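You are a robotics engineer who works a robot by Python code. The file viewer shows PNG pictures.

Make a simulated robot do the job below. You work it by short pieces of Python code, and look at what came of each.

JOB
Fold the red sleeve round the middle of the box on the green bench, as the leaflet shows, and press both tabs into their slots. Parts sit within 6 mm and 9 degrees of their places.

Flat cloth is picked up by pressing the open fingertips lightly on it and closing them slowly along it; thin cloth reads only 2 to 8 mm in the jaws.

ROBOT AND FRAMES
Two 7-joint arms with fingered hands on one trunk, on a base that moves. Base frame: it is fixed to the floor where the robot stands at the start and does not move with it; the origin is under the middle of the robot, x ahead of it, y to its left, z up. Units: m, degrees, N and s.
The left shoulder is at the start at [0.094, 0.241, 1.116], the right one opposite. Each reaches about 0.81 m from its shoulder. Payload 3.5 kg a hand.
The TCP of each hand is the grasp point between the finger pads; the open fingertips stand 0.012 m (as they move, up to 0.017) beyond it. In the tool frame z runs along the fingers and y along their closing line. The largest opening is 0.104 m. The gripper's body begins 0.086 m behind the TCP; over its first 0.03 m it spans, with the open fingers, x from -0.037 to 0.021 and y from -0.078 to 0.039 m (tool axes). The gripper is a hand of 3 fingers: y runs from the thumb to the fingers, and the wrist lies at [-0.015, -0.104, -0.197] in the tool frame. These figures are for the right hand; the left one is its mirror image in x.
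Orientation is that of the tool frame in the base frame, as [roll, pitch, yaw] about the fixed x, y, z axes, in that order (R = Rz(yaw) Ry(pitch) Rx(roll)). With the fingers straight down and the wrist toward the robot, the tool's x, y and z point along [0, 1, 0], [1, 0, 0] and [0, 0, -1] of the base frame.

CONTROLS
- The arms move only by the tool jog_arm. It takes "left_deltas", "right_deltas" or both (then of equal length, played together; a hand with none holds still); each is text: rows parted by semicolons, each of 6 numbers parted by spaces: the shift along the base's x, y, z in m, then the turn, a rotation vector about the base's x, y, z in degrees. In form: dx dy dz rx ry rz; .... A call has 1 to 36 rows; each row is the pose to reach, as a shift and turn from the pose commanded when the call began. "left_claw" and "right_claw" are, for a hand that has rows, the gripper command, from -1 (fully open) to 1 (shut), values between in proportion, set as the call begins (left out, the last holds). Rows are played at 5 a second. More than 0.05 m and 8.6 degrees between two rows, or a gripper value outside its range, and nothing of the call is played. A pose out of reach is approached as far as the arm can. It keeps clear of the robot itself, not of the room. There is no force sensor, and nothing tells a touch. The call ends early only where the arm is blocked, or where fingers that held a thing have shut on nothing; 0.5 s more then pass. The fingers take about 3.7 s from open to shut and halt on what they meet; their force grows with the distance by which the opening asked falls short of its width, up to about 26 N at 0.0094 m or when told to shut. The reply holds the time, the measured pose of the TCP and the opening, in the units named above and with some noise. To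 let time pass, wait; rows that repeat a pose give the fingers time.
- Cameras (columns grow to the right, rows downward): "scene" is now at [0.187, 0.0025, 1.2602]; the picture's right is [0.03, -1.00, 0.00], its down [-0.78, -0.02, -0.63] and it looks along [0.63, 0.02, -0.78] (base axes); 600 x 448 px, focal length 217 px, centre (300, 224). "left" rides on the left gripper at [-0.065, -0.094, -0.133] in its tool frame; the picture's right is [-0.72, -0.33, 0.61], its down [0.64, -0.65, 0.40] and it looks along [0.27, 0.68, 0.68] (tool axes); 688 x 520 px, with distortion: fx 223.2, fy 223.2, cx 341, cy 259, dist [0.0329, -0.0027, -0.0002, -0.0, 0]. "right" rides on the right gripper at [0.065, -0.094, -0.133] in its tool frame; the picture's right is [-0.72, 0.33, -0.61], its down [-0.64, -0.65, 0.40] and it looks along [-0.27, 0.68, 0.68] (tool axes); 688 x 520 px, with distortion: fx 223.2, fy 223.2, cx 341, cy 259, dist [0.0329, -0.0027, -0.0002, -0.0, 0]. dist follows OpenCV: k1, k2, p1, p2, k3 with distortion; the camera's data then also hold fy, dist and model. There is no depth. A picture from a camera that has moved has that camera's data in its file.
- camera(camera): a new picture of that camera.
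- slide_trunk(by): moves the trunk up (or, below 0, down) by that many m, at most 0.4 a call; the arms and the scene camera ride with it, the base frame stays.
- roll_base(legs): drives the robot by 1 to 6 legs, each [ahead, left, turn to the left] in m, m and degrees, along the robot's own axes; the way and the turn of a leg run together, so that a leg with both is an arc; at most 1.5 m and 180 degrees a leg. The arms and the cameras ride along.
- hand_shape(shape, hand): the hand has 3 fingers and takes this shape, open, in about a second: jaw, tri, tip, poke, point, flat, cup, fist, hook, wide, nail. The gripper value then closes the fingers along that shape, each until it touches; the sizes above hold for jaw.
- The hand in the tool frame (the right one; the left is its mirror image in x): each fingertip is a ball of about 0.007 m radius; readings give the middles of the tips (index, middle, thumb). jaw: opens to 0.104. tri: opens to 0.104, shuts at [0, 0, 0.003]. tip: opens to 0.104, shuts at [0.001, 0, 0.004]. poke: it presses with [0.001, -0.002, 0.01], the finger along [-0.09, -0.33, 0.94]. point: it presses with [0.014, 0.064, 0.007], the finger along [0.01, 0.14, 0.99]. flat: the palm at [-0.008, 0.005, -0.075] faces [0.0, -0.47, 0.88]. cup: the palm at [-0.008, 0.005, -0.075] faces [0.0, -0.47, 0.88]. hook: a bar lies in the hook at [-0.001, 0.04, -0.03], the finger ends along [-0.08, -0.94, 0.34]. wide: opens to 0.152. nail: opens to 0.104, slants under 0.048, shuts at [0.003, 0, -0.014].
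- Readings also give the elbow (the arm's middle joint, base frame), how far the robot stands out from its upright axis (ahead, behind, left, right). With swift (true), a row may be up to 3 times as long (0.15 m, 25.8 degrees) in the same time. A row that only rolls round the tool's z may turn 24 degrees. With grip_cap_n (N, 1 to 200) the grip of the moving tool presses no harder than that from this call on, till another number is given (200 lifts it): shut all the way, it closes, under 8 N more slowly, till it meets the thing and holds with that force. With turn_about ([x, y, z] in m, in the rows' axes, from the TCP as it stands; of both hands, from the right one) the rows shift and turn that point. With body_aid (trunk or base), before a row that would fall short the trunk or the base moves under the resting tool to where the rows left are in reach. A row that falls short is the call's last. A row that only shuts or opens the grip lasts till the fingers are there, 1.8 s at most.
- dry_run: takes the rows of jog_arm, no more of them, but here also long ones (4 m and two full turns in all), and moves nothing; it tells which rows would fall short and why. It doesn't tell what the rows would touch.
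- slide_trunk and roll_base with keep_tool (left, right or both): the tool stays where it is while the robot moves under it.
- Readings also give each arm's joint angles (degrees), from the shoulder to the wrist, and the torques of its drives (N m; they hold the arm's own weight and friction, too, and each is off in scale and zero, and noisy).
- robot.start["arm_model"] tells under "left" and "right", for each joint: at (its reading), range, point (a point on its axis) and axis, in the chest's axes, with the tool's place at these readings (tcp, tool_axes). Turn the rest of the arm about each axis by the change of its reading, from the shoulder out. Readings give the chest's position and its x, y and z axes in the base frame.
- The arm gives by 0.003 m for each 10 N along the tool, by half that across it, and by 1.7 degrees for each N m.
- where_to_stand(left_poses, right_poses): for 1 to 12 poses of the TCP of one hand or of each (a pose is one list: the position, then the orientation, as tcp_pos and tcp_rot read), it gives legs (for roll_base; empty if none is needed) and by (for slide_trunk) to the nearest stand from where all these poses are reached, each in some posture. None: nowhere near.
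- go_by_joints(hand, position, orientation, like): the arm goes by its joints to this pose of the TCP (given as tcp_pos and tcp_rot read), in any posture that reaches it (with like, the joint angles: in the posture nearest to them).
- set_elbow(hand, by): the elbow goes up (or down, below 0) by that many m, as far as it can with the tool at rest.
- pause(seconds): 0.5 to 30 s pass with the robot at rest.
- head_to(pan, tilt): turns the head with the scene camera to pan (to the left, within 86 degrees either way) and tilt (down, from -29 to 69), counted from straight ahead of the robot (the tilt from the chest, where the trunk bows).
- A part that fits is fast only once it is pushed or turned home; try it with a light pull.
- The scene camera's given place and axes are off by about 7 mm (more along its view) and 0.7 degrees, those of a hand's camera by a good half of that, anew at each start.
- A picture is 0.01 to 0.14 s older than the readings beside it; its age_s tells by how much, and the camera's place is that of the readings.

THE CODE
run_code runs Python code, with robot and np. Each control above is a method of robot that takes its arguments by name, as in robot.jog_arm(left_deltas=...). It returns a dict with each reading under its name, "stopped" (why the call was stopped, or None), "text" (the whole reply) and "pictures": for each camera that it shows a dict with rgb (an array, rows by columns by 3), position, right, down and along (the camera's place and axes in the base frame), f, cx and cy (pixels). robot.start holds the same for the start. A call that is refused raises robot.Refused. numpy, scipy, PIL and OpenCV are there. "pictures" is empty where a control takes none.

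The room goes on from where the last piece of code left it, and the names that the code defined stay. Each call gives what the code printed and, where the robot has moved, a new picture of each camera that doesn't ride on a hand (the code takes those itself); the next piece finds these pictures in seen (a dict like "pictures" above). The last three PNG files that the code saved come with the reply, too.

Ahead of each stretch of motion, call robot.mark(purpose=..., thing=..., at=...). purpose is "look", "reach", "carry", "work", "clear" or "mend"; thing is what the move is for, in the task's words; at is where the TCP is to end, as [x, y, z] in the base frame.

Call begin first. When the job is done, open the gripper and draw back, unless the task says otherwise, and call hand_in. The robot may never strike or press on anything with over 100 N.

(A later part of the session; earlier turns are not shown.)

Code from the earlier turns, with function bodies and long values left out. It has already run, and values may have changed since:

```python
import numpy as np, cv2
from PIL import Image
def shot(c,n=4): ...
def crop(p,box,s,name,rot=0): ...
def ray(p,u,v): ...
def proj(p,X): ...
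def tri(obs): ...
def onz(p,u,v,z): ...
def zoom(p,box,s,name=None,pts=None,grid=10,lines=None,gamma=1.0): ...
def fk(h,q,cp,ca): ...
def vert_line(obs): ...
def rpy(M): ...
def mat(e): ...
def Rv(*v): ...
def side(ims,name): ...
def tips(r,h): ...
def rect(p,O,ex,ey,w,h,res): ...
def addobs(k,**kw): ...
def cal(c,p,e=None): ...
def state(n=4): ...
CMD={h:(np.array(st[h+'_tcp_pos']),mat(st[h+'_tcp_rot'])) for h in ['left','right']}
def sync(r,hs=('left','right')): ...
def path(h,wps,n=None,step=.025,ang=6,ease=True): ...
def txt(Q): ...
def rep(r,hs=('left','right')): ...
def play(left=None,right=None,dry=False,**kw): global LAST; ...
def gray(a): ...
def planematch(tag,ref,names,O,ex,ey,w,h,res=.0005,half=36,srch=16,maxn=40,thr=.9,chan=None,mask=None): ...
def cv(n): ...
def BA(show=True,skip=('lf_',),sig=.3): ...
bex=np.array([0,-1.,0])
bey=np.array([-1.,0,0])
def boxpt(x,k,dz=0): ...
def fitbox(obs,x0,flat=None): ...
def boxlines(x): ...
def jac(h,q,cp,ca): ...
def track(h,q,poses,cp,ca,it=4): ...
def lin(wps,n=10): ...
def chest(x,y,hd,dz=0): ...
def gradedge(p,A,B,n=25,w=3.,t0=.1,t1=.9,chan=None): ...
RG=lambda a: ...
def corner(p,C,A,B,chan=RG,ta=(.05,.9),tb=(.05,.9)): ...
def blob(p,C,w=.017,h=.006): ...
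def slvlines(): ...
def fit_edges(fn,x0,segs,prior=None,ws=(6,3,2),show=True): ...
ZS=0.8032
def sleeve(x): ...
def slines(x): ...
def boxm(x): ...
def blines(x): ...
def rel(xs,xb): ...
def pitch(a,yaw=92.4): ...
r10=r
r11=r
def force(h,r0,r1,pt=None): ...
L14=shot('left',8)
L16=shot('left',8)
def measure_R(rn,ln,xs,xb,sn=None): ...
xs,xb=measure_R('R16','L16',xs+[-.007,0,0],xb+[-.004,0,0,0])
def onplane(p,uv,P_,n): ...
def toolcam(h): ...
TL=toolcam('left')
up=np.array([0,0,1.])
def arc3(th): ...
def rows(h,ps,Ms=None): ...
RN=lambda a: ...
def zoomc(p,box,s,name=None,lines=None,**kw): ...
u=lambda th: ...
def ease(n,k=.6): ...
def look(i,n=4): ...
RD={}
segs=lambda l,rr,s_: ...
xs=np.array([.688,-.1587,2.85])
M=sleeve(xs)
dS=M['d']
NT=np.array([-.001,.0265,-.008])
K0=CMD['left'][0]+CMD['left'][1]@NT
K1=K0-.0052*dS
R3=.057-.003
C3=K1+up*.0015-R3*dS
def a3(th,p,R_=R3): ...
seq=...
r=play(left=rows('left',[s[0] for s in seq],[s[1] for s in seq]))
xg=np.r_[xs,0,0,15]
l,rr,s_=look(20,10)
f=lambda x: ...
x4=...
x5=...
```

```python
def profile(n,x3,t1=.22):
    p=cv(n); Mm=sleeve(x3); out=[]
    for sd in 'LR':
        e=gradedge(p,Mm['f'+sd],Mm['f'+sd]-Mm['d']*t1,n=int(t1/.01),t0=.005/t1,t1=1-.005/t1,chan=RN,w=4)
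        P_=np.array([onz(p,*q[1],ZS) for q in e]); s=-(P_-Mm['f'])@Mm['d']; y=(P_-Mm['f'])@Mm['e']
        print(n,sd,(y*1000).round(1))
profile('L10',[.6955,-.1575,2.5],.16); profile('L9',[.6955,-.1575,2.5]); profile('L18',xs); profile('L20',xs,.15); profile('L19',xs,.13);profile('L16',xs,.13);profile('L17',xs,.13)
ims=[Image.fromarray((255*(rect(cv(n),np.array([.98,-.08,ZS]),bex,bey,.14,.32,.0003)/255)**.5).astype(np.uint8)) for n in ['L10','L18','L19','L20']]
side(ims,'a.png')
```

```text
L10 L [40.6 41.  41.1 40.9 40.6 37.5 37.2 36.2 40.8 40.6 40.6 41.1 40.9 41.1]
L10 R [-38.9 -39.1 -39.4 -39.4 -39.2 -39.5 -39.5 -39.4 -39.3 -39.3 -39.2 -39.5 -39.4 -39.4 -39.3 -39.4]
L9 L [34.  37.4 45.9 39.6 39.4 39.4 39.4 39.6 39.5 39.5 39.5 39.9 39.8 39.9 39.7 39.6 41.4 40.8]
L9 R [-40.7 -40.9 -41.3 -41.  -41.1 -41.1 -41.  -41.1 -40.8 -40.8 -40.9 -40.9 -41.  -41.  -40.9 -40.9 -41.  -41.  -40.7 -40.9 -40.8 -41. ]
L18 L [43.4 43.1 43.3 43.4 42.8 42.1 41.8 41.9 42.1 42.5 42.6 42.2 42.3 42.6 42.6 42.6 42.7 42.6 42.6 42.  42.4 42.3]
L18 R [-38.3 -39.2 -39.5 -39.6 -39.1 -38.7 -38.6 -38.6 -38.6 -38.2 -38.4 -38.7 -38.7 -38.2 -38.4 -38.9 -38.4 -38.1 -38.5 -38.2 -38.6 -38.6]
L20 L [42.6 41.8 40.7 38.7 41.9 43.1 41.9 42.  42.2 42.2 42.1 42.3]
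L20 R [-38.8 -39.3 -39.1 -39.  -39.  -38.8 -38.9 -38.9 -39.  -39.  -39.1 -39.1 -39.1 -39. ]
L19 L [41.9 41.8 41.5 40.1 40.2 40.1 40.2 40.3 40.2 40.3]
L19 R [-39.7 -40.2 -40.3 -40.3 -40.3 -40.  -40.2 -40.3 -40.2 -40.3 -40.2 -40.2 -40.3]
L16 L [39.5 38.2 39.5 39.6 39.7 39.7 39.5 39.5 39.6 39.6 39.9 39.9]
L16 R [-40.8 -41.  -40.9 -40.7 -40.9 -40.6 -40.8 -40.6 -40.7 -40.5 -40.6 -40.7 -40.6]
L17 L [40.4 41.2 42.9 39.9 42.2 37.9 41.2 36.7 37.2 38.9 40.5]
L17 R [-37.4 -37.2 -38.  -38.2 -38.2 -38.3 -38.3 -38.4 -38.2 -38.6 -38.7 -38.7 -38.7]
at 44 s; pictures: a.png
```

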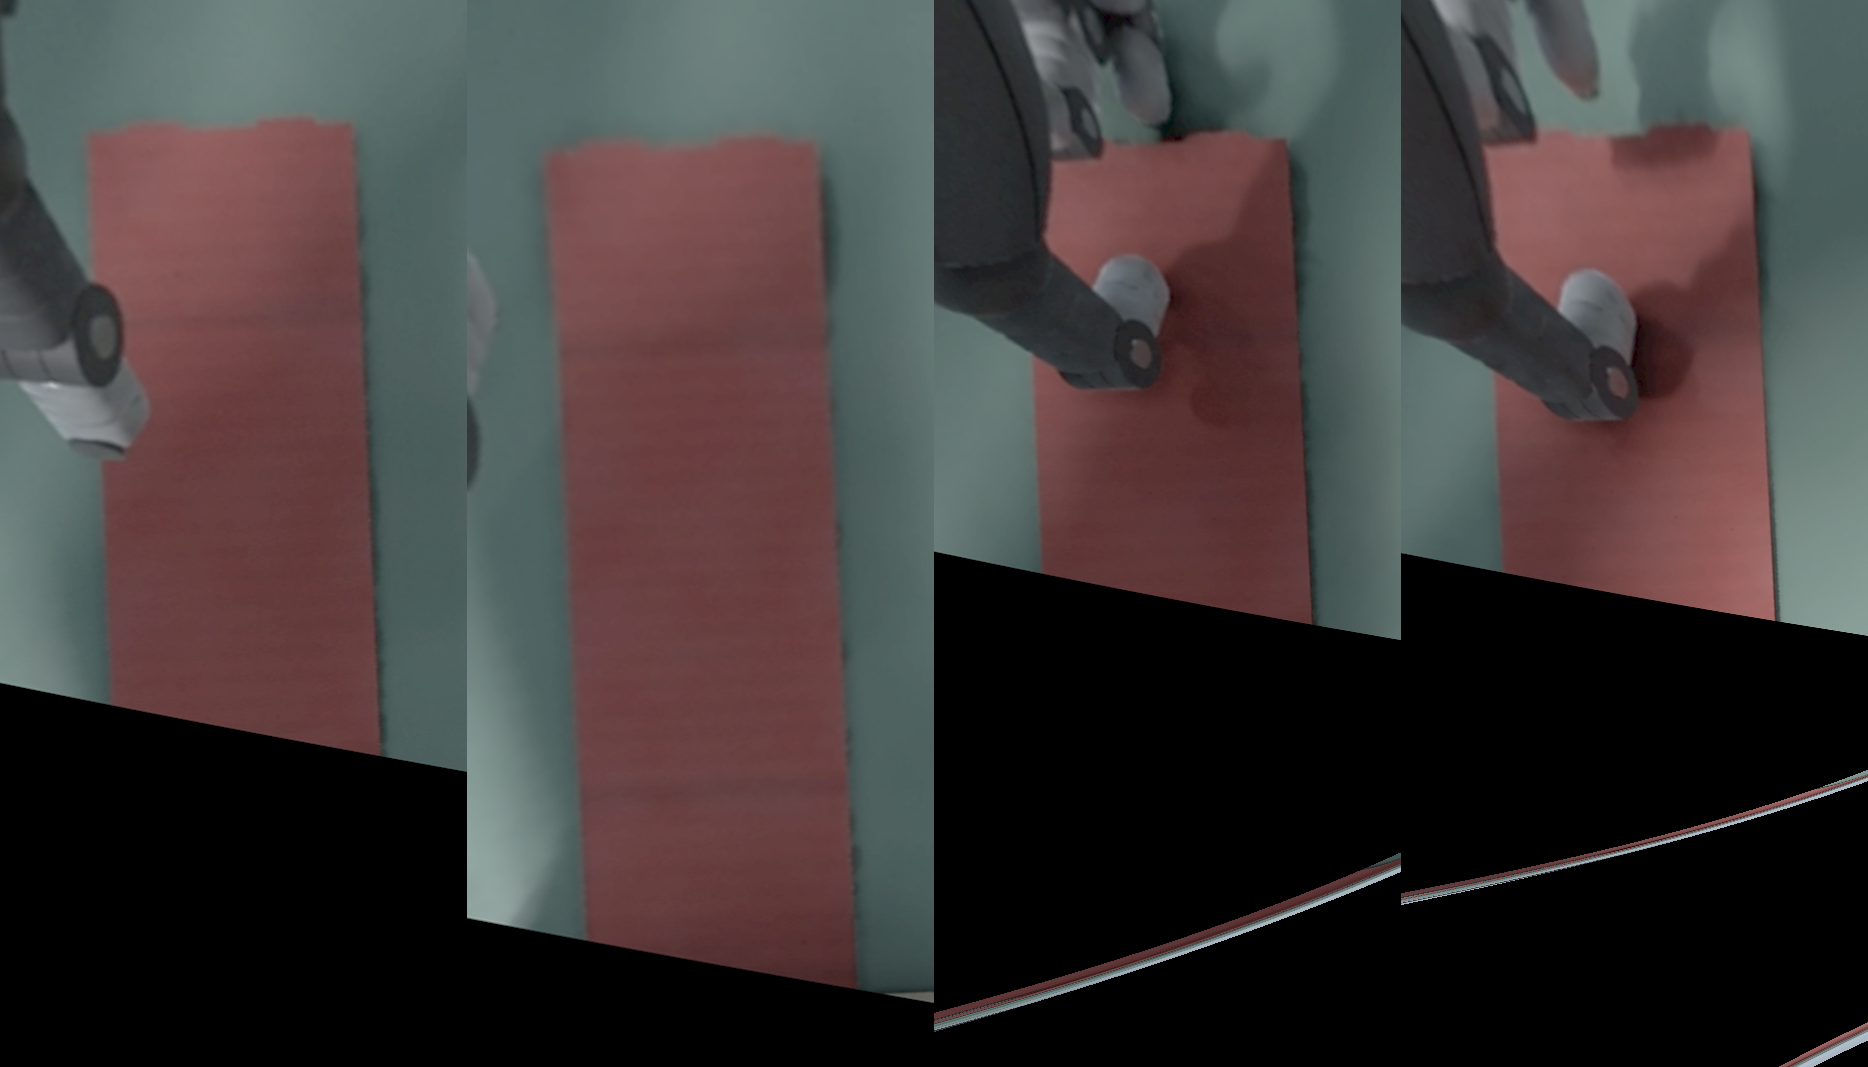

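```python
xs=np.array([.6872,-.1585,2.95]); M=sleeve(xs); dS=M['d']
robot.mark(purpose='mend',thing='red sleeve',at=[.9065,-.146,.7945])
QL=path('left',[([.916,-.1455,.803],pitch(5)),([.9145,-.1455,.7945],pitch(8))],n=7)
e0=QL[-1].copy(); QL=np.vstack([QL]+[e0+np.r_[-dS*k,0,0,0] for k in (.001,.003,.005,.007,.008)])
QR=np.zeros((len(QL),6)); QR[:,2]=-np.minimum(.0025,.0005*np.arange(1,len(QL)+1))
r=play(left=QL,right=QR)
print(force('left',r11,r,tips(r,'left')[0]),force('right',r10,r,tips(r,'right')[1]),tips(r,'left')[0])
l,rr,s_=look(21,8); _=measure_R('R21','L21',xs,xb)
side([zoomc(L16,(300,230,400,330),8,grid=10,gamma=.5),zoomc(l,(300,230,400,330),8,grid=10,gamma=.5)],'a.png')
```

```text
t 46.4 stopped None base [0.2381, -0.2342, 0.1] chest [0.3091, -0.235, 1.1197]
left [0.9068, -0.1469, 0.7976] [-172.4, 0.2, 92.5] w 0.0453 err mm [ 0.3 -1.   3.1]
  q [82.0, 13.1, -75.2, 60.8, 45.6, -69.9, 52.5] tau [13.33, -0.89, 5.19, 2.42, 0.19, -0.31, -0.04] elbow [0.6159, 0.045, 1.0194] tips [[-0.0003, 0.03, -0.0143], [0.009, -0.0032, -0.0467], [-0.0013, -0.0299, -0.0159]]
right [0.6321, -0.1649, 0.868] [178.9, -11.7, 112.0] w 0.0473 err mm [0.1 1.1 6.5]
  q [80.8, 15.1, -84.9, 125.0, 35.9, -86.4, 86.6] tau [6.01, -0.36, 0.77, -0.1, 0.97, -0.26, 0.02] elbow [0.6094, -0.5272, 1.0092] tips [[0.0054, 0.0301, 0.0042], [-0.011, 0.0303, 0.0038], [0.0002, -0.0324, 0.0031]]
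[ 3.6 -0.8  2. ] [-0.2 -1.5 12.8] [ 0.9384 -0.1458  0.8078]
res [('nRnL', -0.0, 0.4), ('nRc1R', -0.3, 0.2), ('nLc1L', 0.3, 0.1), ('c3Rc2R', -0.0, 0.4)]
res [('NLFL', 0.0, 0.1), ('FLFR', -0.2, 0.1), ('NRFR', -0.1, 0.2), ('NLNR', 0.4, 0.6), ('NRNL', -0.0, 0.2)]
sleeve [ 0.688  -0.1586  3.1498] box [ 0.6254 -0.1623  2.5069] box off (along, left) mm 5.3 -0.2 turn -0.6
at 46 s; pictures: scene, a.png
```

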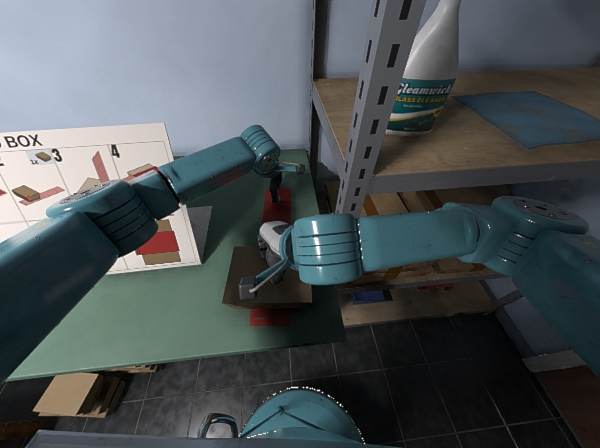

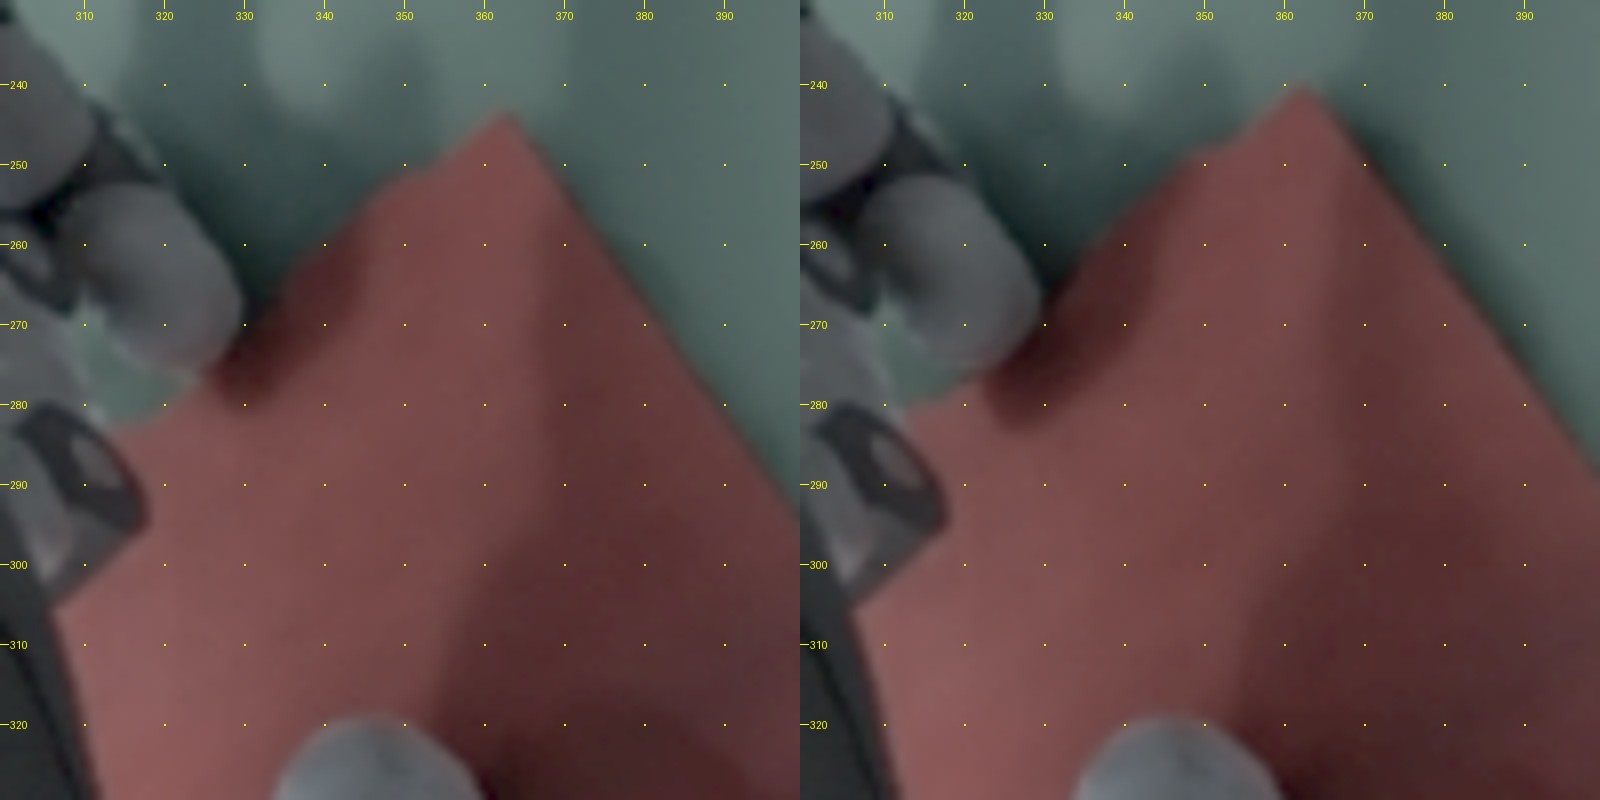

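```python
P_L0=CMD['left'][0].copy()
robot.mark(purpose='work',thing='red sleeve',at=[.903,-.146,.804])
r=play(left=rows('left',[P_L0-dS*.001,P_L0-dS*.002+up*.0005,P_L0-dS*.0025+up*.002,P_L0-dS*.0028+up*.005,P_L0-dS*.0033+up*.009]))
print(force('left',r11,r,tips(r,'left')[0]),force('right',r10,r,tips(r,'right')[1]),tips(r,'left')[0])
l,rr,s_=look(22,8); _=measure_R('R22','L22',xs,xb)
side([zoomc(cv('L21'),(300,220,460,400),5,grid=20,gamma=.5),zoomc(l,(300,220,460,400),5,grid=20,gamma=.5)],'a.png')
profile('L21',xs,.13);profile('L22',xs,.13)
```

```text
t 48.0 stopped None base [0.2381, -0.2342, 0.1] chest [0.3104, -0.2348, 1.1206]
left [0.904, -0.1472, 0.8043] [-172.3, 0.1, 92.5] w 0.0455 err mm [ 0.8 -1.1  0.8]
  q [82.4, 13.9, -74.8, 63.0, 45.6, -71.5, 53.1] tau [13.48, -1.36, 5.48, 3.81, 0.97, -0.51, -0.14] elbow [0.6155, 0.0501, 1.0221] tips [[-0.0009, 0.0305, -0.0134], [0.009, -0.0032, -0.0467], [-0.0013, -0.0299, -0.0159]]
[ 8.5 -0.  -0.6] [-0.5  0.2 12.5] [ 0.936  -0.1467  0.8135]
res [('nRnL', -0.0, 0.3), ('nRc1R', 0.2, 0.2), ('nLc1L', -0.3, 0.1), ('c3Rc2R', 0.1, 0.1)]
res [('NLFL', -1.9, 0.1), ('FLFR', -1.7, 0.1), ('NRFR', 0.4, 0.3), ('NLNR', 0.4, 0.5), ('NRNL', -0.1, 0.3)]
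sleeve [ 0.6864 -0.1585  3.1131] box [ 0.6238 -0.161   2.564 ] box off (along, left) mm 5.4 0.9 turn -0.5
L21 L [39.8 36.6 38.  38.4 40.9 43.1 40.3 40.5 40.5 40.6 40.6 40.8]
L21 R [-40.2 -40.2 -40.3 -40.3 -39.9 -39.9 -39.9 -39.9 -39.8 -39.9 -39.9 -39.9 -39.9]
L22 L [37.3 38.5 40.  41.  37.1 38.6 40.7 40.6 40.5 40.7 40.8 40.8]
L22 R [-38.9 -39.2 -39.6 -40.  -39.9 -39.6 -39.6 -39.6 -39.7 -39.7 -39.8 -39.8 -40. ]
at 48 s; pictures: scene, a.png
```

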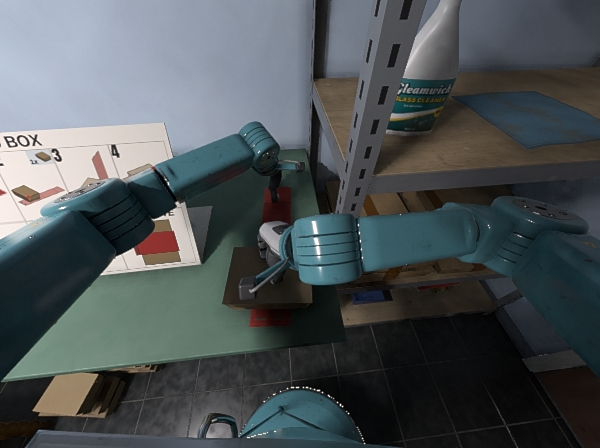

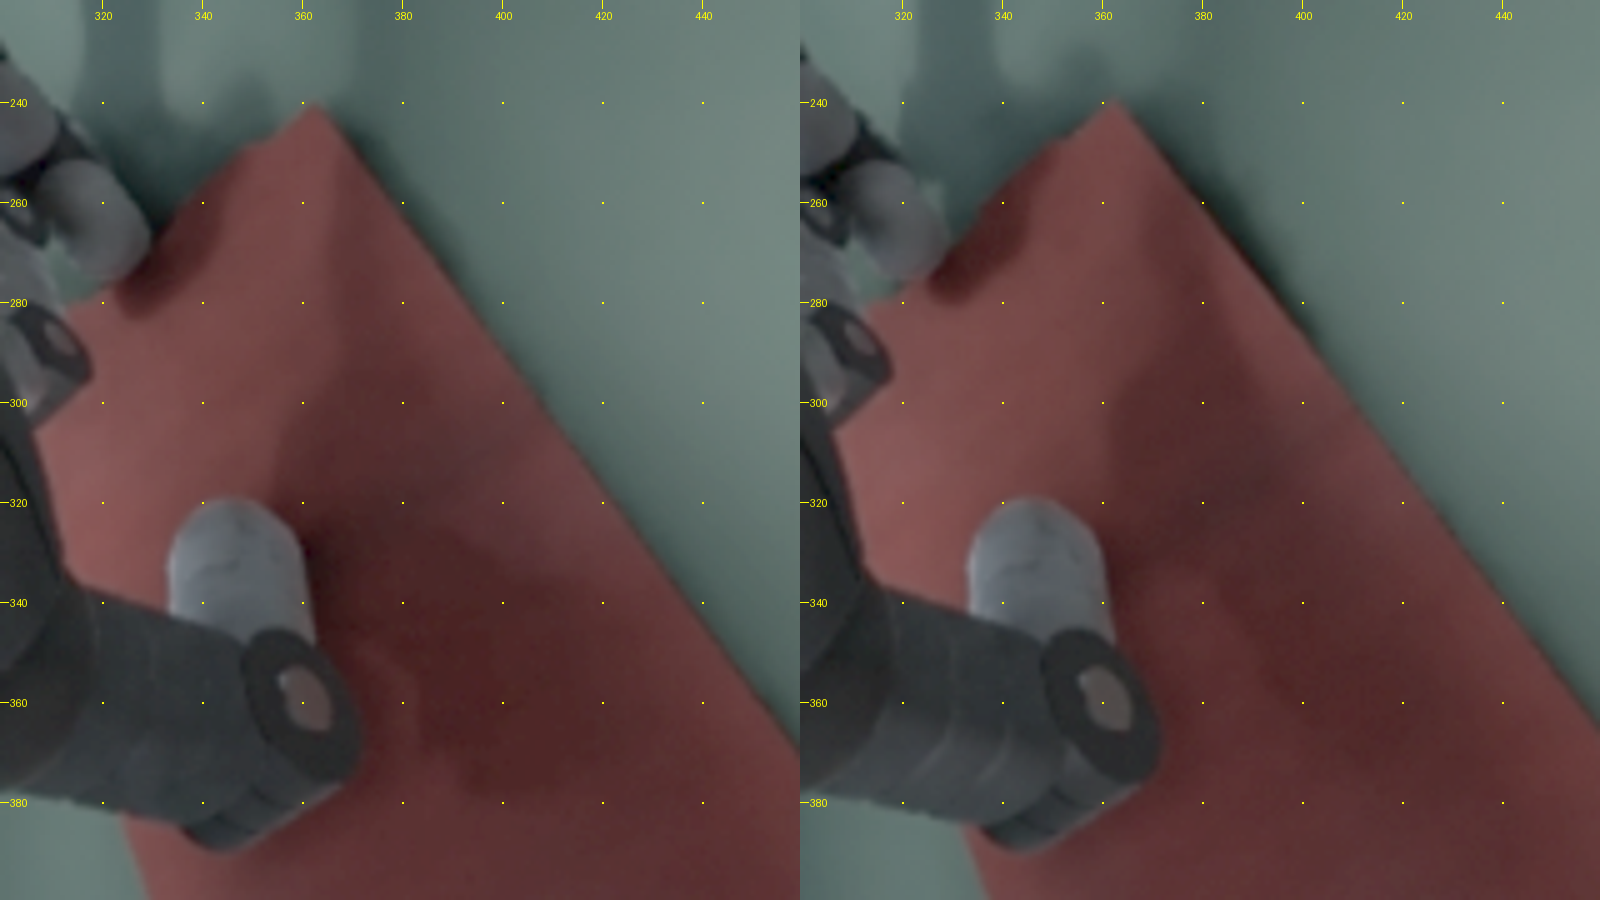

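```python
R3=.0542; C3T=CMD['left'][0]-R3*u(8.5)
robot.mark(purpose='work',thing='red sleeve',at=(C3T+R3*u(38)).tolist())
r=play(left=rows('left',[C3T+R3*u(8.5+29.5*t) for t in ease(7)]))
print(force('left',r11,r,tips(r,'left')[0]),force('right',r10,r,tips(r,'right')[1]),tips(r,'left')[0])
l,rr,s_=look(23,6); _=measure_R('R23','L23',xs,xb)
side([zoomc(l,(290,220,460,400),5,grid=20,gamma=.5,lines=slines(np.r_[xs,0,0,38])),zoomc(l,(300,245,350,300),16,grid=10,gamma=.5)],'a.png')
```

```text
t 50.0 stopped None base [0.2381, -0.2342, 0.1] chest [0.31, -0.2349, 1.1204]
left [0.8935, -0.1476, 0.8307] [-172.4, 0.2, 92.8] w 0.0433 err mm [ 1.2 -1.   1.8]
  q [84.7, 16.2, -75.3, 69.1, 47.3, -75.4, 55.7] tau [12.6, -1.54, 5.47, 3.25, 0.81, -0.26, -0.05] elbow [0.6198, 0.0604, 1.0343] tips [[-0.0012, 0.0278, -0.0138], [0.009, -0.0032, -0.0467], [-0.0013, -0.0299, -0.0159]]
[5.7 0.4 1.9] [-1.6 -0.9 13.4] [ 0.9229 -0.1473  0.8407]
res [('nRnL', -0.0, 0.1), ('nRc1R', -0.3, 0.2), ('nLc1L', 0.3, 0.1), ('c3Rc2R', -0.0, 0.1)]
res [('NLFL', 0.1, 0.1), ('FLFR', -0.2, 0.2), ('NRFR', -0.0, 0.3), ('NLNR', 0.4, 0.6), ('NRNL', -0.1, 0.4)]
sleeve [ 0.6857 -0.1591  2.6926] box [ 0.6242 -0.1612  2.476 ] box off (along, left) mm 6.4 0.8 turn -0.2
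at 50 s; pictures: scene, a.png
```

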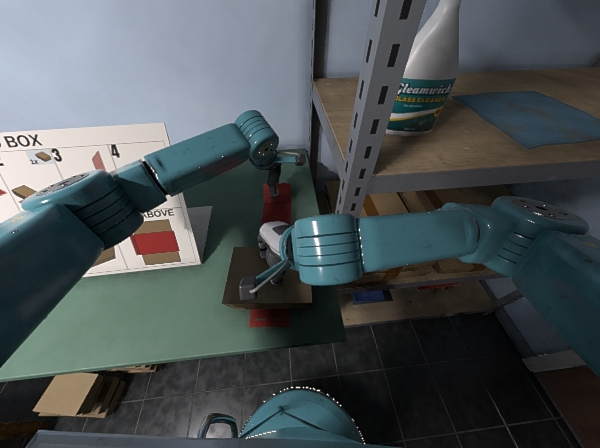

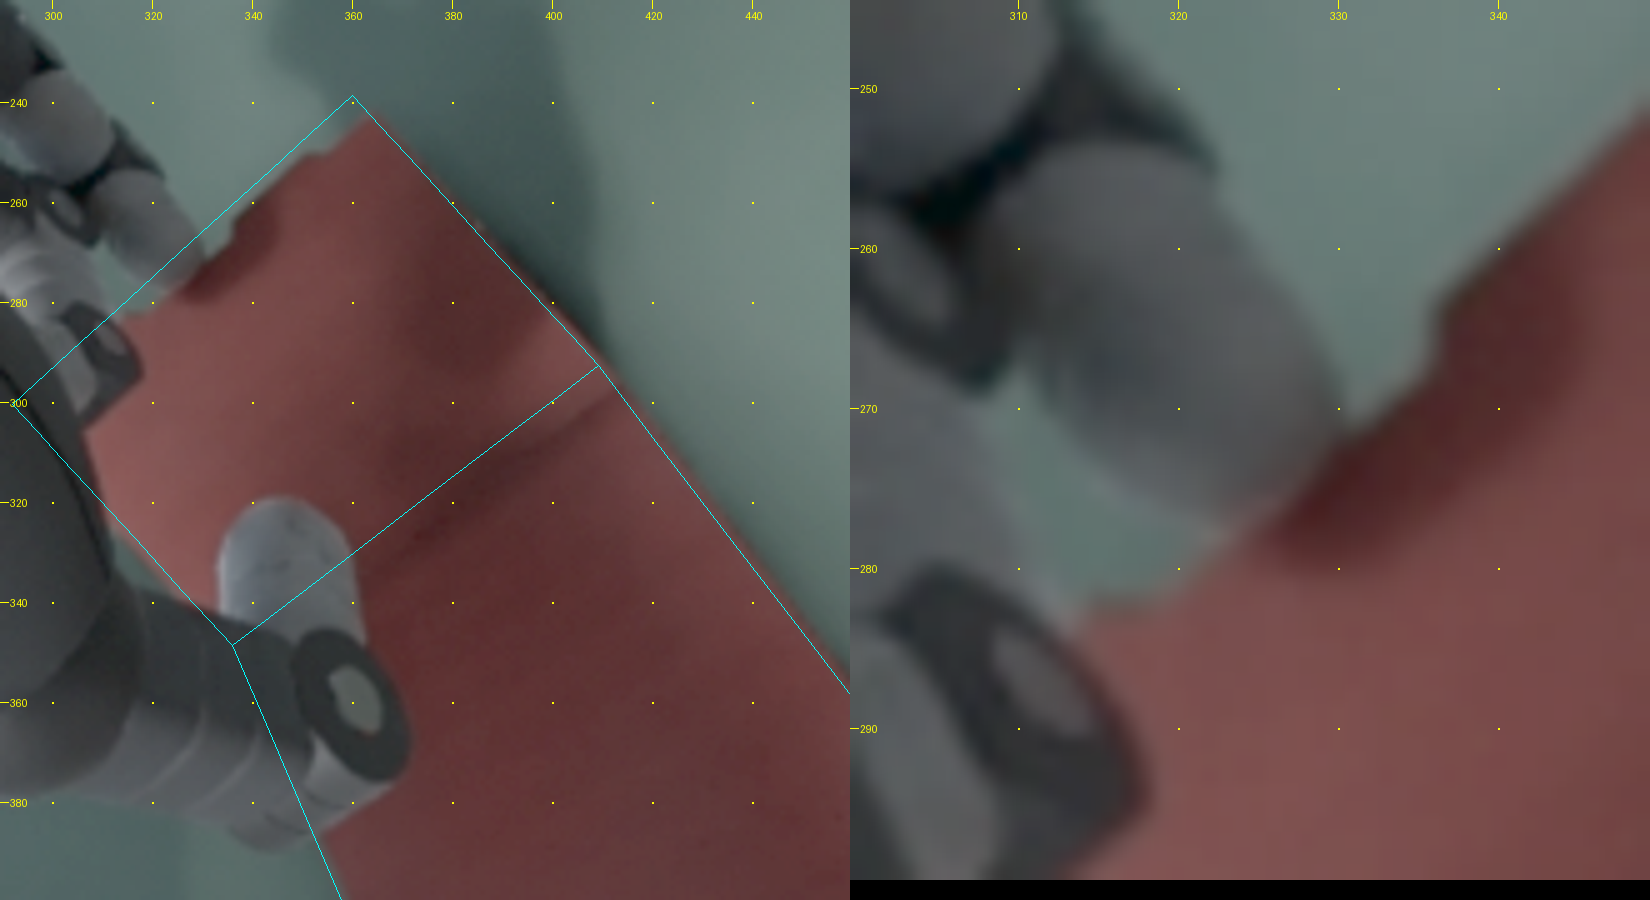

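```python
robot.mark(purpose='work',thing='red sleeve',at=(C3T+.053*u(78)).tolist())
r=play(left=rows('left',[C3T+(R3-.0015*t)*u(38+40*t) for t in ease(8)]))
print(force('left',r11,r,tips(r,'left')[0]),force('right',r10,r,tips(r,'right')[1]),tips(r,'left')[0])
l,rr,s_=look(24,6); xs,xb=measure_R('R24','L24',xs,xb)
side([zoomc(l,(290,220,460,400),5,grid=20,gamma=.5,lines=slines(np.r_[xs,0,0,78])),zoomc(l,(300,245,350,300),16,grid=10,gamma=.5)],'a.png')
```

```text
t 52.1 stopped None base [0.2381, -0.2342, 0.1] chest [0.3099, -0.2348, 1.1204]
left [0.8596, -0.1486, 0.8488] [-172.3, 0.2, 92.6] w 0.0437 err mm [-1.  -0.3  1.8]
  q [84.4, 20.5, -74.5, 81.4, 47.1, -81.6, 61.1] tau [14.11, 0.12, 7.67, 2.47, -0.36, 0.22, 0.05] elbow [0.6119, 0.0866, 1.0389] tips [[-0.0012, 0.0278, -0.0138], [0.009, -0.0032, -0.0467], [-0.0013, -0.0299, -0.0159]]
[ 0.6 -1.  -0.4] [-1.5 -0.9 14.1] [ 0.889  -0.1484  0.8588]
res [('nRnL', -0.1, 0.3), ('nRc1R', -0.2, 0.2), ('nLc1L', 0.2, 0.1), ('c3Rc2R', -0.0, 0.1)]
res [('NLFL', -0.0, 0.1), ('FLFR', -0.2, 0.2), ('NRFR', 0.1, 0.3), ('NLNR', 0.3, 0.4), ('NRNL', -0.2, 0.8)]
sleeve [ 0.6856 -0.1583  2.9582] box [ 0.6251 -0.1608  2.4435] box off (along, left) mm 7.4 0.6 turn -0.5
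at 52 s; pictures: scene, a.png
```

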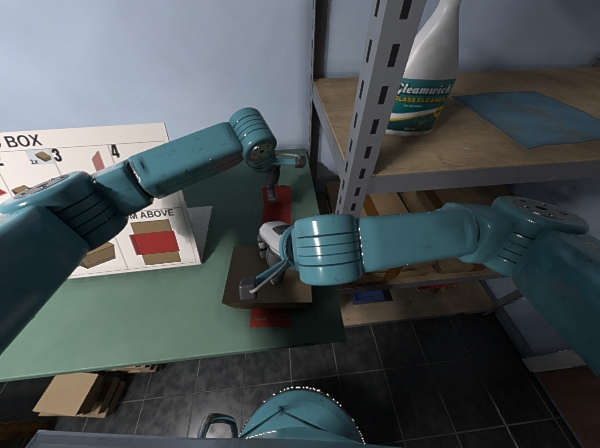

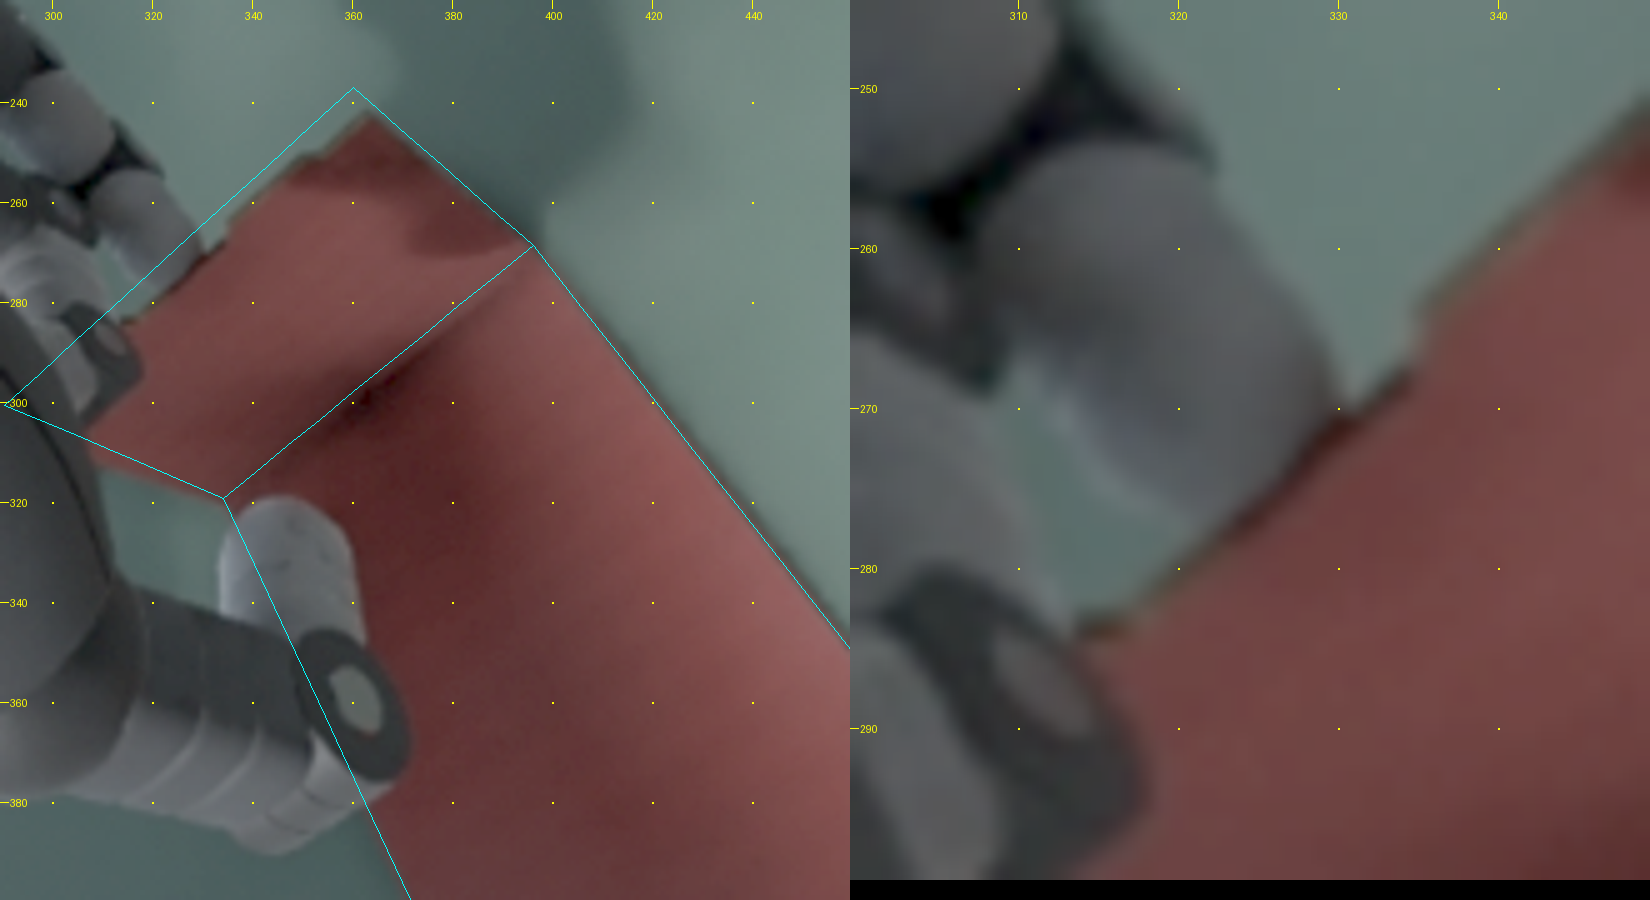

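```python
P_L0=CMD['left'][0].copy()
robot.mark(purpose='work',thing='red sleeve',at=(P_L0-dS*.015-up*.006).tolist())
r=play(left=path('left',[(P_L0-dS*.010-up*.001,pitch(8)),(P_L0-dS*.015-up*.006,pitch(8))],n=5))
print(force('left',r11,r,tips(r,'left')[0]),force('right',r10,r,tips(r,'right')[1]),tips(r,'left')[0])
l,rr,s_=look(25,6)
side([zoomc(l,(290,220,460,400),5,grid=20,gamma=.5,lines=slines(np.r_[xs,0,0,98])),zoomc(l,(300,245,350,300),16,grid=10,gamma=.5)],'a.png')
```

```text
t 53.7 stopped None base [0.2381, -0.2342, 0.1] chest [0.31, -0.2348, 1.1204]
left [0.8459, -0.1495, 0.8426] [-172.3, 0.2, 92.6] w 0.0444 err mm [ 0.3 -0.5  1.6]
  q [83.1, 21.9, -74.8, 85.8, 46.0, -82.8, 63.5] tau [13.1, -0.14, 7.21, 3.03, -0.39, 0.23, 0.0] elbow [0.6071, 0.0919, 1.0328] tips [[-0.0013, 0.0287, -0.0139], [0.009, -0.0032, -0.0467], [-0.0013, -0.0299, -0.0159]]
[ 0.4 -0.7  0.7] [-1.  -0.3 14.1] [ 0.8762 -0.1494  0.8525]
at 54 s; pictures: scene, a.png
```

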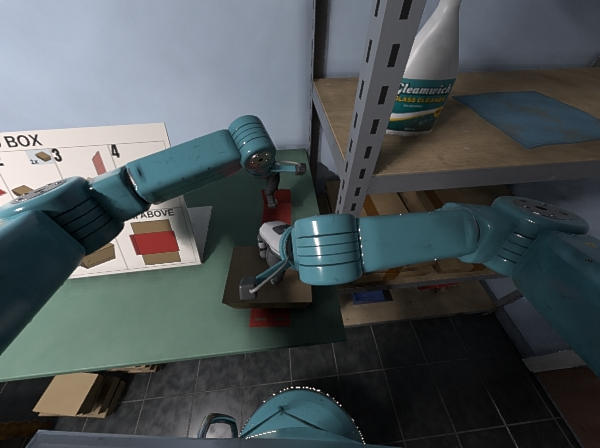

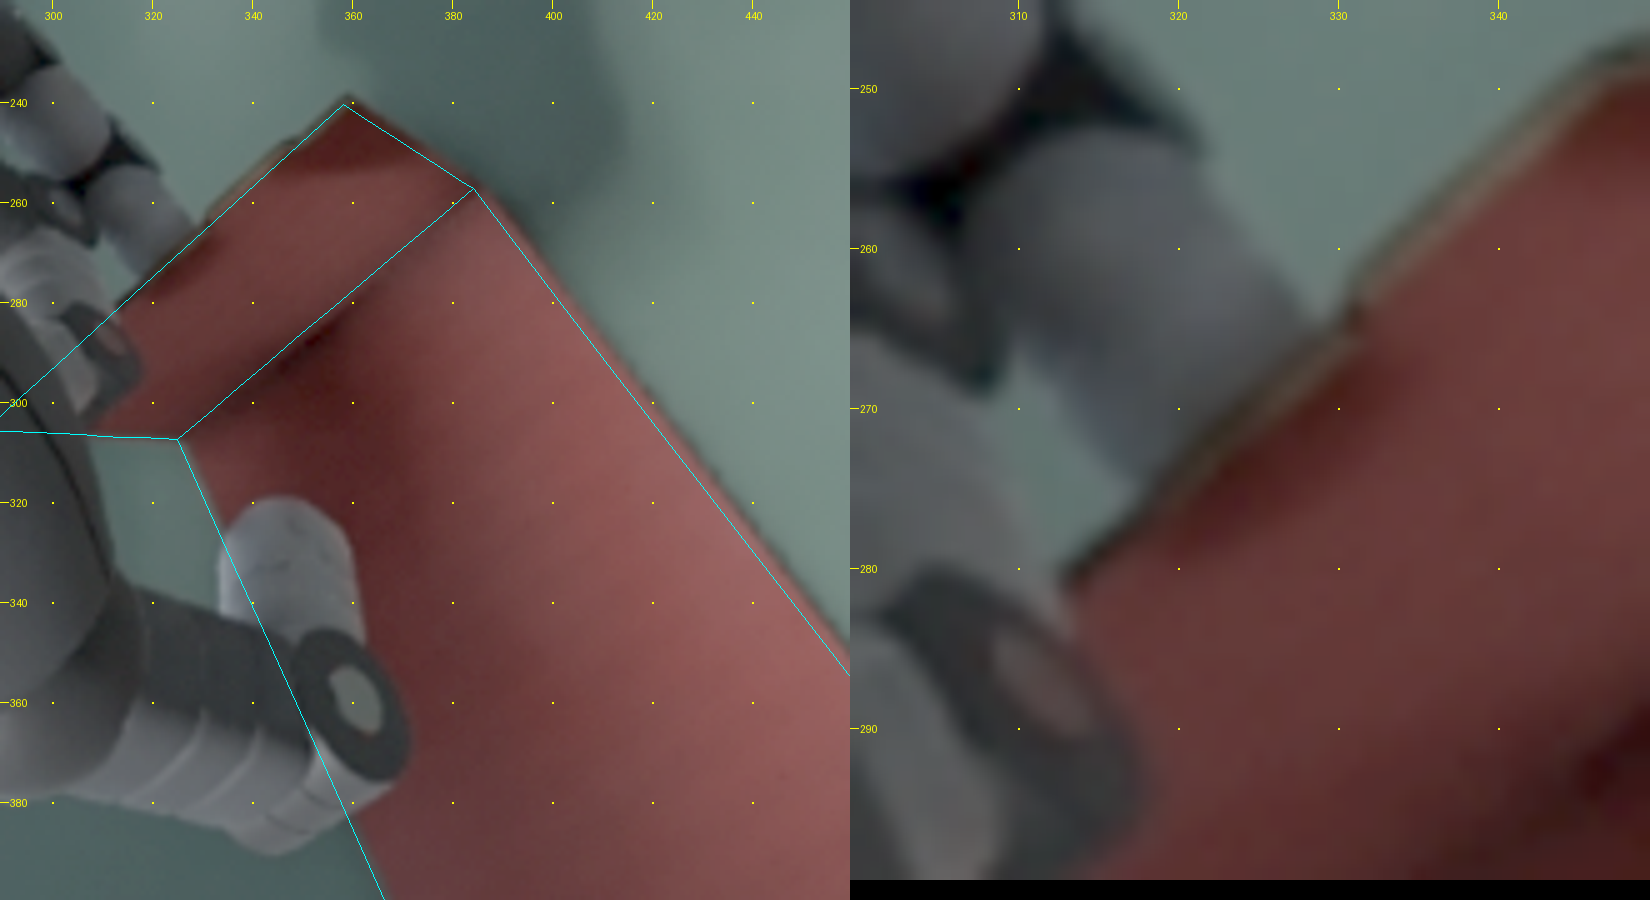

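```python
for uv in [(311,287),(318,294),(306,305),(302,262)]: print(onplane(TL,uv,np.array([.003,0,0]),np.array([1.,0,0]))*1000)
P_L0=CMD['left'][0].copy()
robot.mark(purpose='reach',thing='red sleeve',at=(P_L0+dS*.031-up*.005).tolist())
r=play(left=path('left',[(P_L0+dS*.008-up*.004,pitch(8)),(P_L0+dS*.031-up*.0055,pitch(8))],n=5))
print(tips(r,'left'))
l,rr,s_=look(26,6)
zoomc(l,(270,220,460,400),6,'a.png',grid=20,gamma=.5,lines=slines(np.r_[xs,0,0,70]))
```

```text
[  3.       5.1442 -33.019 ]
[  3.       0.9136 -27.6757]
[  3.     -13.7019 -43.6241]
[  3.      30.2299 -34.0597]
t 55.2 stopped None base [0.2381, -0.2342, 0.1] chest [0.3101, -0.2348, 1.1204]
left [0.8753, -0.1491, 0.8362] [-172.2, 0.3, 92.6] w 0.0441 err mm [-1.3 -1.6  0.7]
  q [83.7, 18.3, -74.2, 75.4, 46.4, -78.7, 58.2] tau [15.22, -0.5, 7.05, 3.11, -0.5, 0.37, 0.05] elbow [0.6161, 0.0752, 1.0307] tips [[-0.0013, 0.0287, -0.0139], [0.009, -0.0032, -0.0467], [-0.0013, -0.0299, -0.0159]]
[[ 0.9056 -0.149   0.8461]
 [ 0.878  -0.1397  0.8829]
 [ 0.8479 -0.1515  0.856 ]]
at 55 s; pictures: scene, a.png
```

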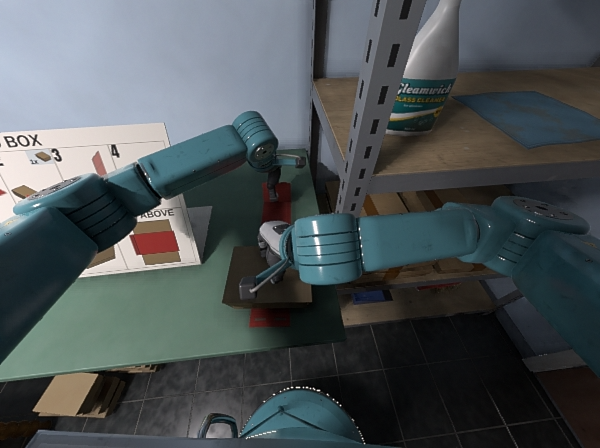

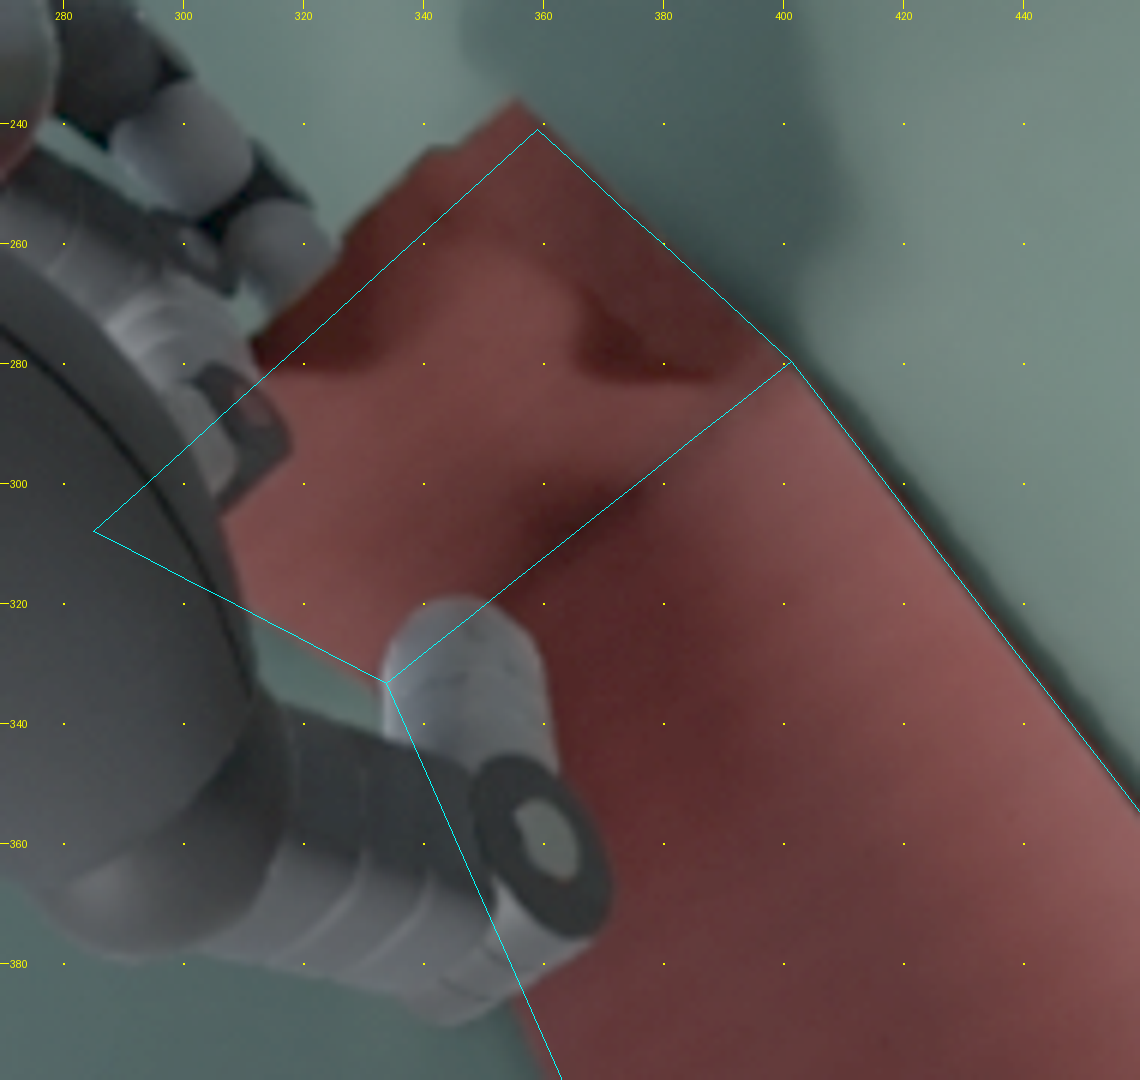

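```python
PT=np.array([-.002,0,-.014])
G0=CMD['left'][0]+CMD['left'][1]@PT
ps=[8,8,8,8,7,5,3,1,0,0]
robot.mark(purpose='reach',thing='red sleeve',at=(G0-pitch(0)@PT).tolist())
r=play(left=rows('left',[G0-pitch(p)@PT for p in ps],[pitch(p) for p in ps]),left_claw=1,grip_cap_n=15)
print(tips(r,'left'))
l,rr,s_=look(27,6); xs,xb=measure_R('R27','L27',xs,xb)
zoomc(l,(270,220,460,400),6,'a.png',grid=20,gamma=.5,lines=slines(np.r_[xs,0,0,90]))
```

```text
t 59.8 stopped None base [0.2381, -0.2342, 0.1] chest [0.31, -0.2349, 1.1205]
left [0.8771, -0.1483, 0.8365] [179.8, 0.3, 92.6] w 0.0001 err mm [-1.4 -0.9  1.1]
  q [82.6, 21.5, -77.1, 83.4, 38.5, -76.1, 65.3] tau [13.92, 0.11, 7.47, 2.62, -0.66, 0.34, -0.02] elbow [0.6115, 0.0895, 1.0246] tips [[-0.0038, 0.0076, -0.0133], [0.0093, -0.0026, -0.0594], [-0.0028, -0.0052, -0.0157]]
[[ 0.8848 -0.1517  0.8498]
 [ 0.8739 -0.1388  0.8958]
 [ 0.872  -0.1513  0.8522]]
res [('nRnL', 0.0, 0.3), ('nRc1R', 0.1, 0.2), ('nLc1L', -0.1, 0.1), ('c3Rc2R', -0.0, 0.1)]
res [('NLFL', -0.9, 0.2), ('FLFR', -0.8, 0.2), ('NRFR', 0.6, 0.3), ('NLNR', 0.3, 0.3), ('NRNL', -0.1, 0.7)]
sleeve [ 0.6846 -0.1586  3.1681] box [ 0.6242 -0.1615  2.4982] box off (along, left) mm 7.5 0.5 turn -0.7
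at 60 s; pictures: scene, a.png
```

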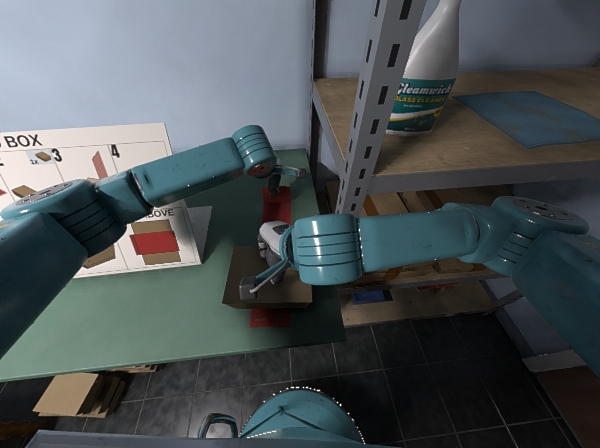

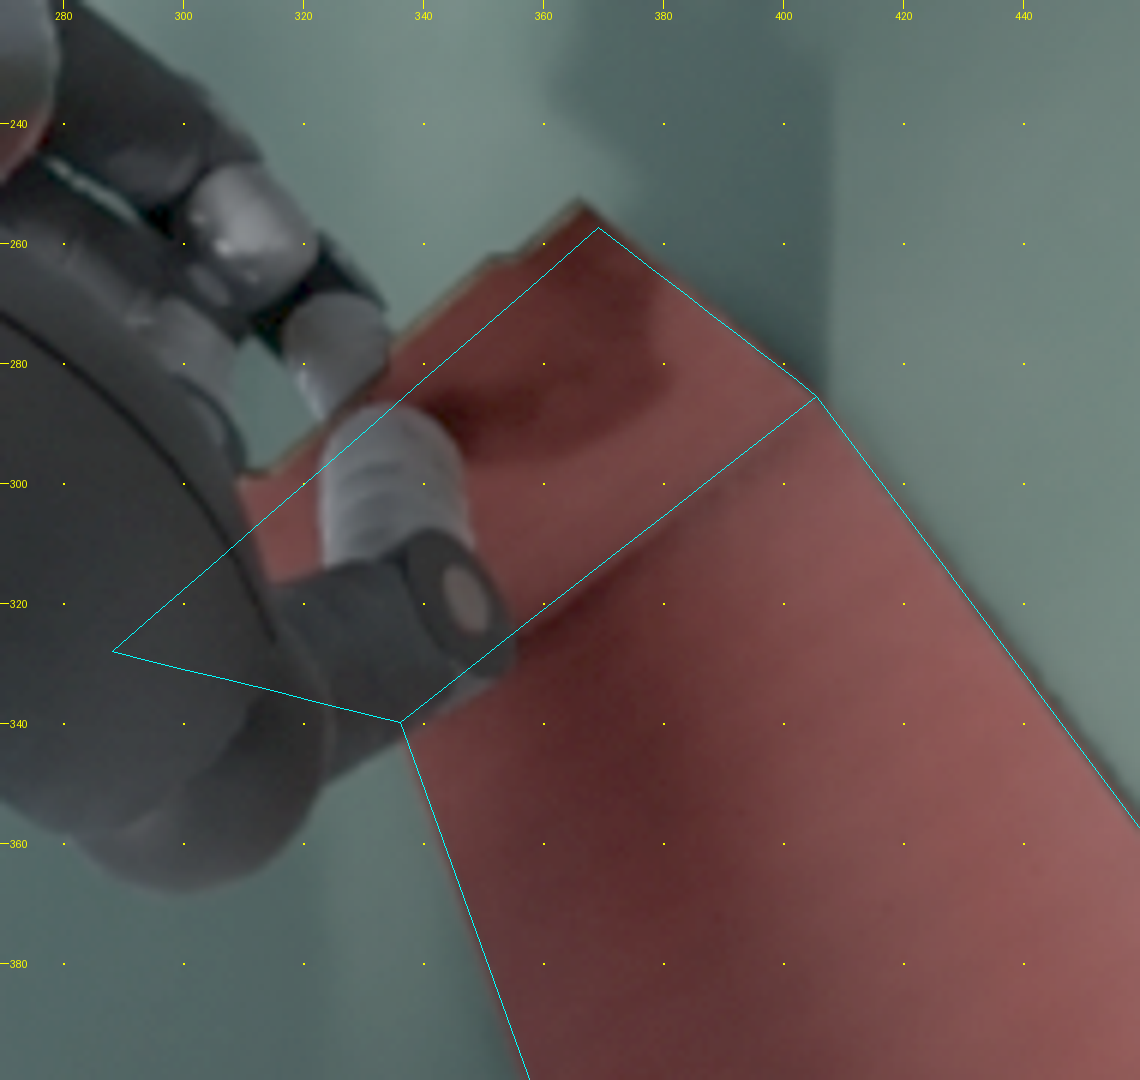

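```python
P_R0=CMD['right'][0].copy()
robot.mark(purpose='mend',thing='box',at=(P_R0+up*.0045-dS*.009).tolist())
QR=rows('right',[P_R0+up*.003,P_R0+up*.0045]+[P_R0+up*.0045-dS*k for k in (.002,.0045,.007,.009)])
QL=np.zeros((6,6)); QL[:,2]=-.0025; QL[0,2]=-.0015
r=play(left=QL,right=QR)
print(force('left',RD[27],r,tips(r,'left')[0]),force('right',r10,r,tips(r,'right')[1]))
l,rr,s_=look(28,6); xs,xb=measure_R('R28','L28',xs,xb-[.005,0,0,0])
zoomc(rr,(140,190,460,500),3.5,'a.png',lines=slines(xs)+blines(xb),grid=50,gamma=.6)
zoomc(l,(270,220,460,400),5,'b.png',grid=20,gamma=.5,lines=slines(np.r_[xs,0,0,86]))
```

```text
t 61.5 stopped None base [0.2381, -0.2342, 0.1] chest [0.3103, -0.2347, 1.1205]
left [0.8794, -0.1495, 0.835] [179.9, 0.3, 92.4] w 0.0001 err mm [ 0.9 -2.1  2.1]
  q [82.6, 21.4, -77.0, 83.1, 38.4, -75.9, 65.1] tau [12.53, -0.65, 5.61, 1.66, -0.13, 0.12, -0.05] elbow [0.6115, 0.0895, 1.0246] tips [[-0.0038, 0.0076, -0.0133], [0.0093, -0.0026, -0.0594], [-0.0028, -0.0052, -0.0157]]
right [0.6252, -0.1661, 0.868] [179.3, -11.8, 111.9] w 0.0485 err mm [2.2 0.4 2. ]
  q [80.5, 15.0, -84.8, 126.4, 36.0, -87.8, 87.4] tau [7.65, -1.64, 2.76, 0.94, 0.6, 0.07, -0.03] elbow [0.61, -0.5276, 1.0095] tips [[0.0054, 0.0301, 0.0042], [-0.0113, 0.0319, 0.0034], [0.0002, -0.0324, 0.0031]]
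[0.2 0.4 4.1] [ 1.6 -0.6  6.8]
res [('nRnL', -0.0, 0.3), ('nRc1R', -0.1, 0.2), ('nLc1L', -0.0, 0.1), ('c3Rc2R', 0.1, 0.3)]
res [('NLFL', -0.7, 0.2), ('FLFR', -0.4, 0.3), ('NRFR', 0.5, 0.2), ('NLNR', 0.3, 0.4), ('NRNL', -0.2, 0.8)]
sleeve [ 0.6833 -0.1576  3.1432] box [ 0.6222 -0.1605  2.3928] box off (along, left) mm 6.9 0.5 turn -0.8
at 62 s; pictures: scene, a.png, b.png
```

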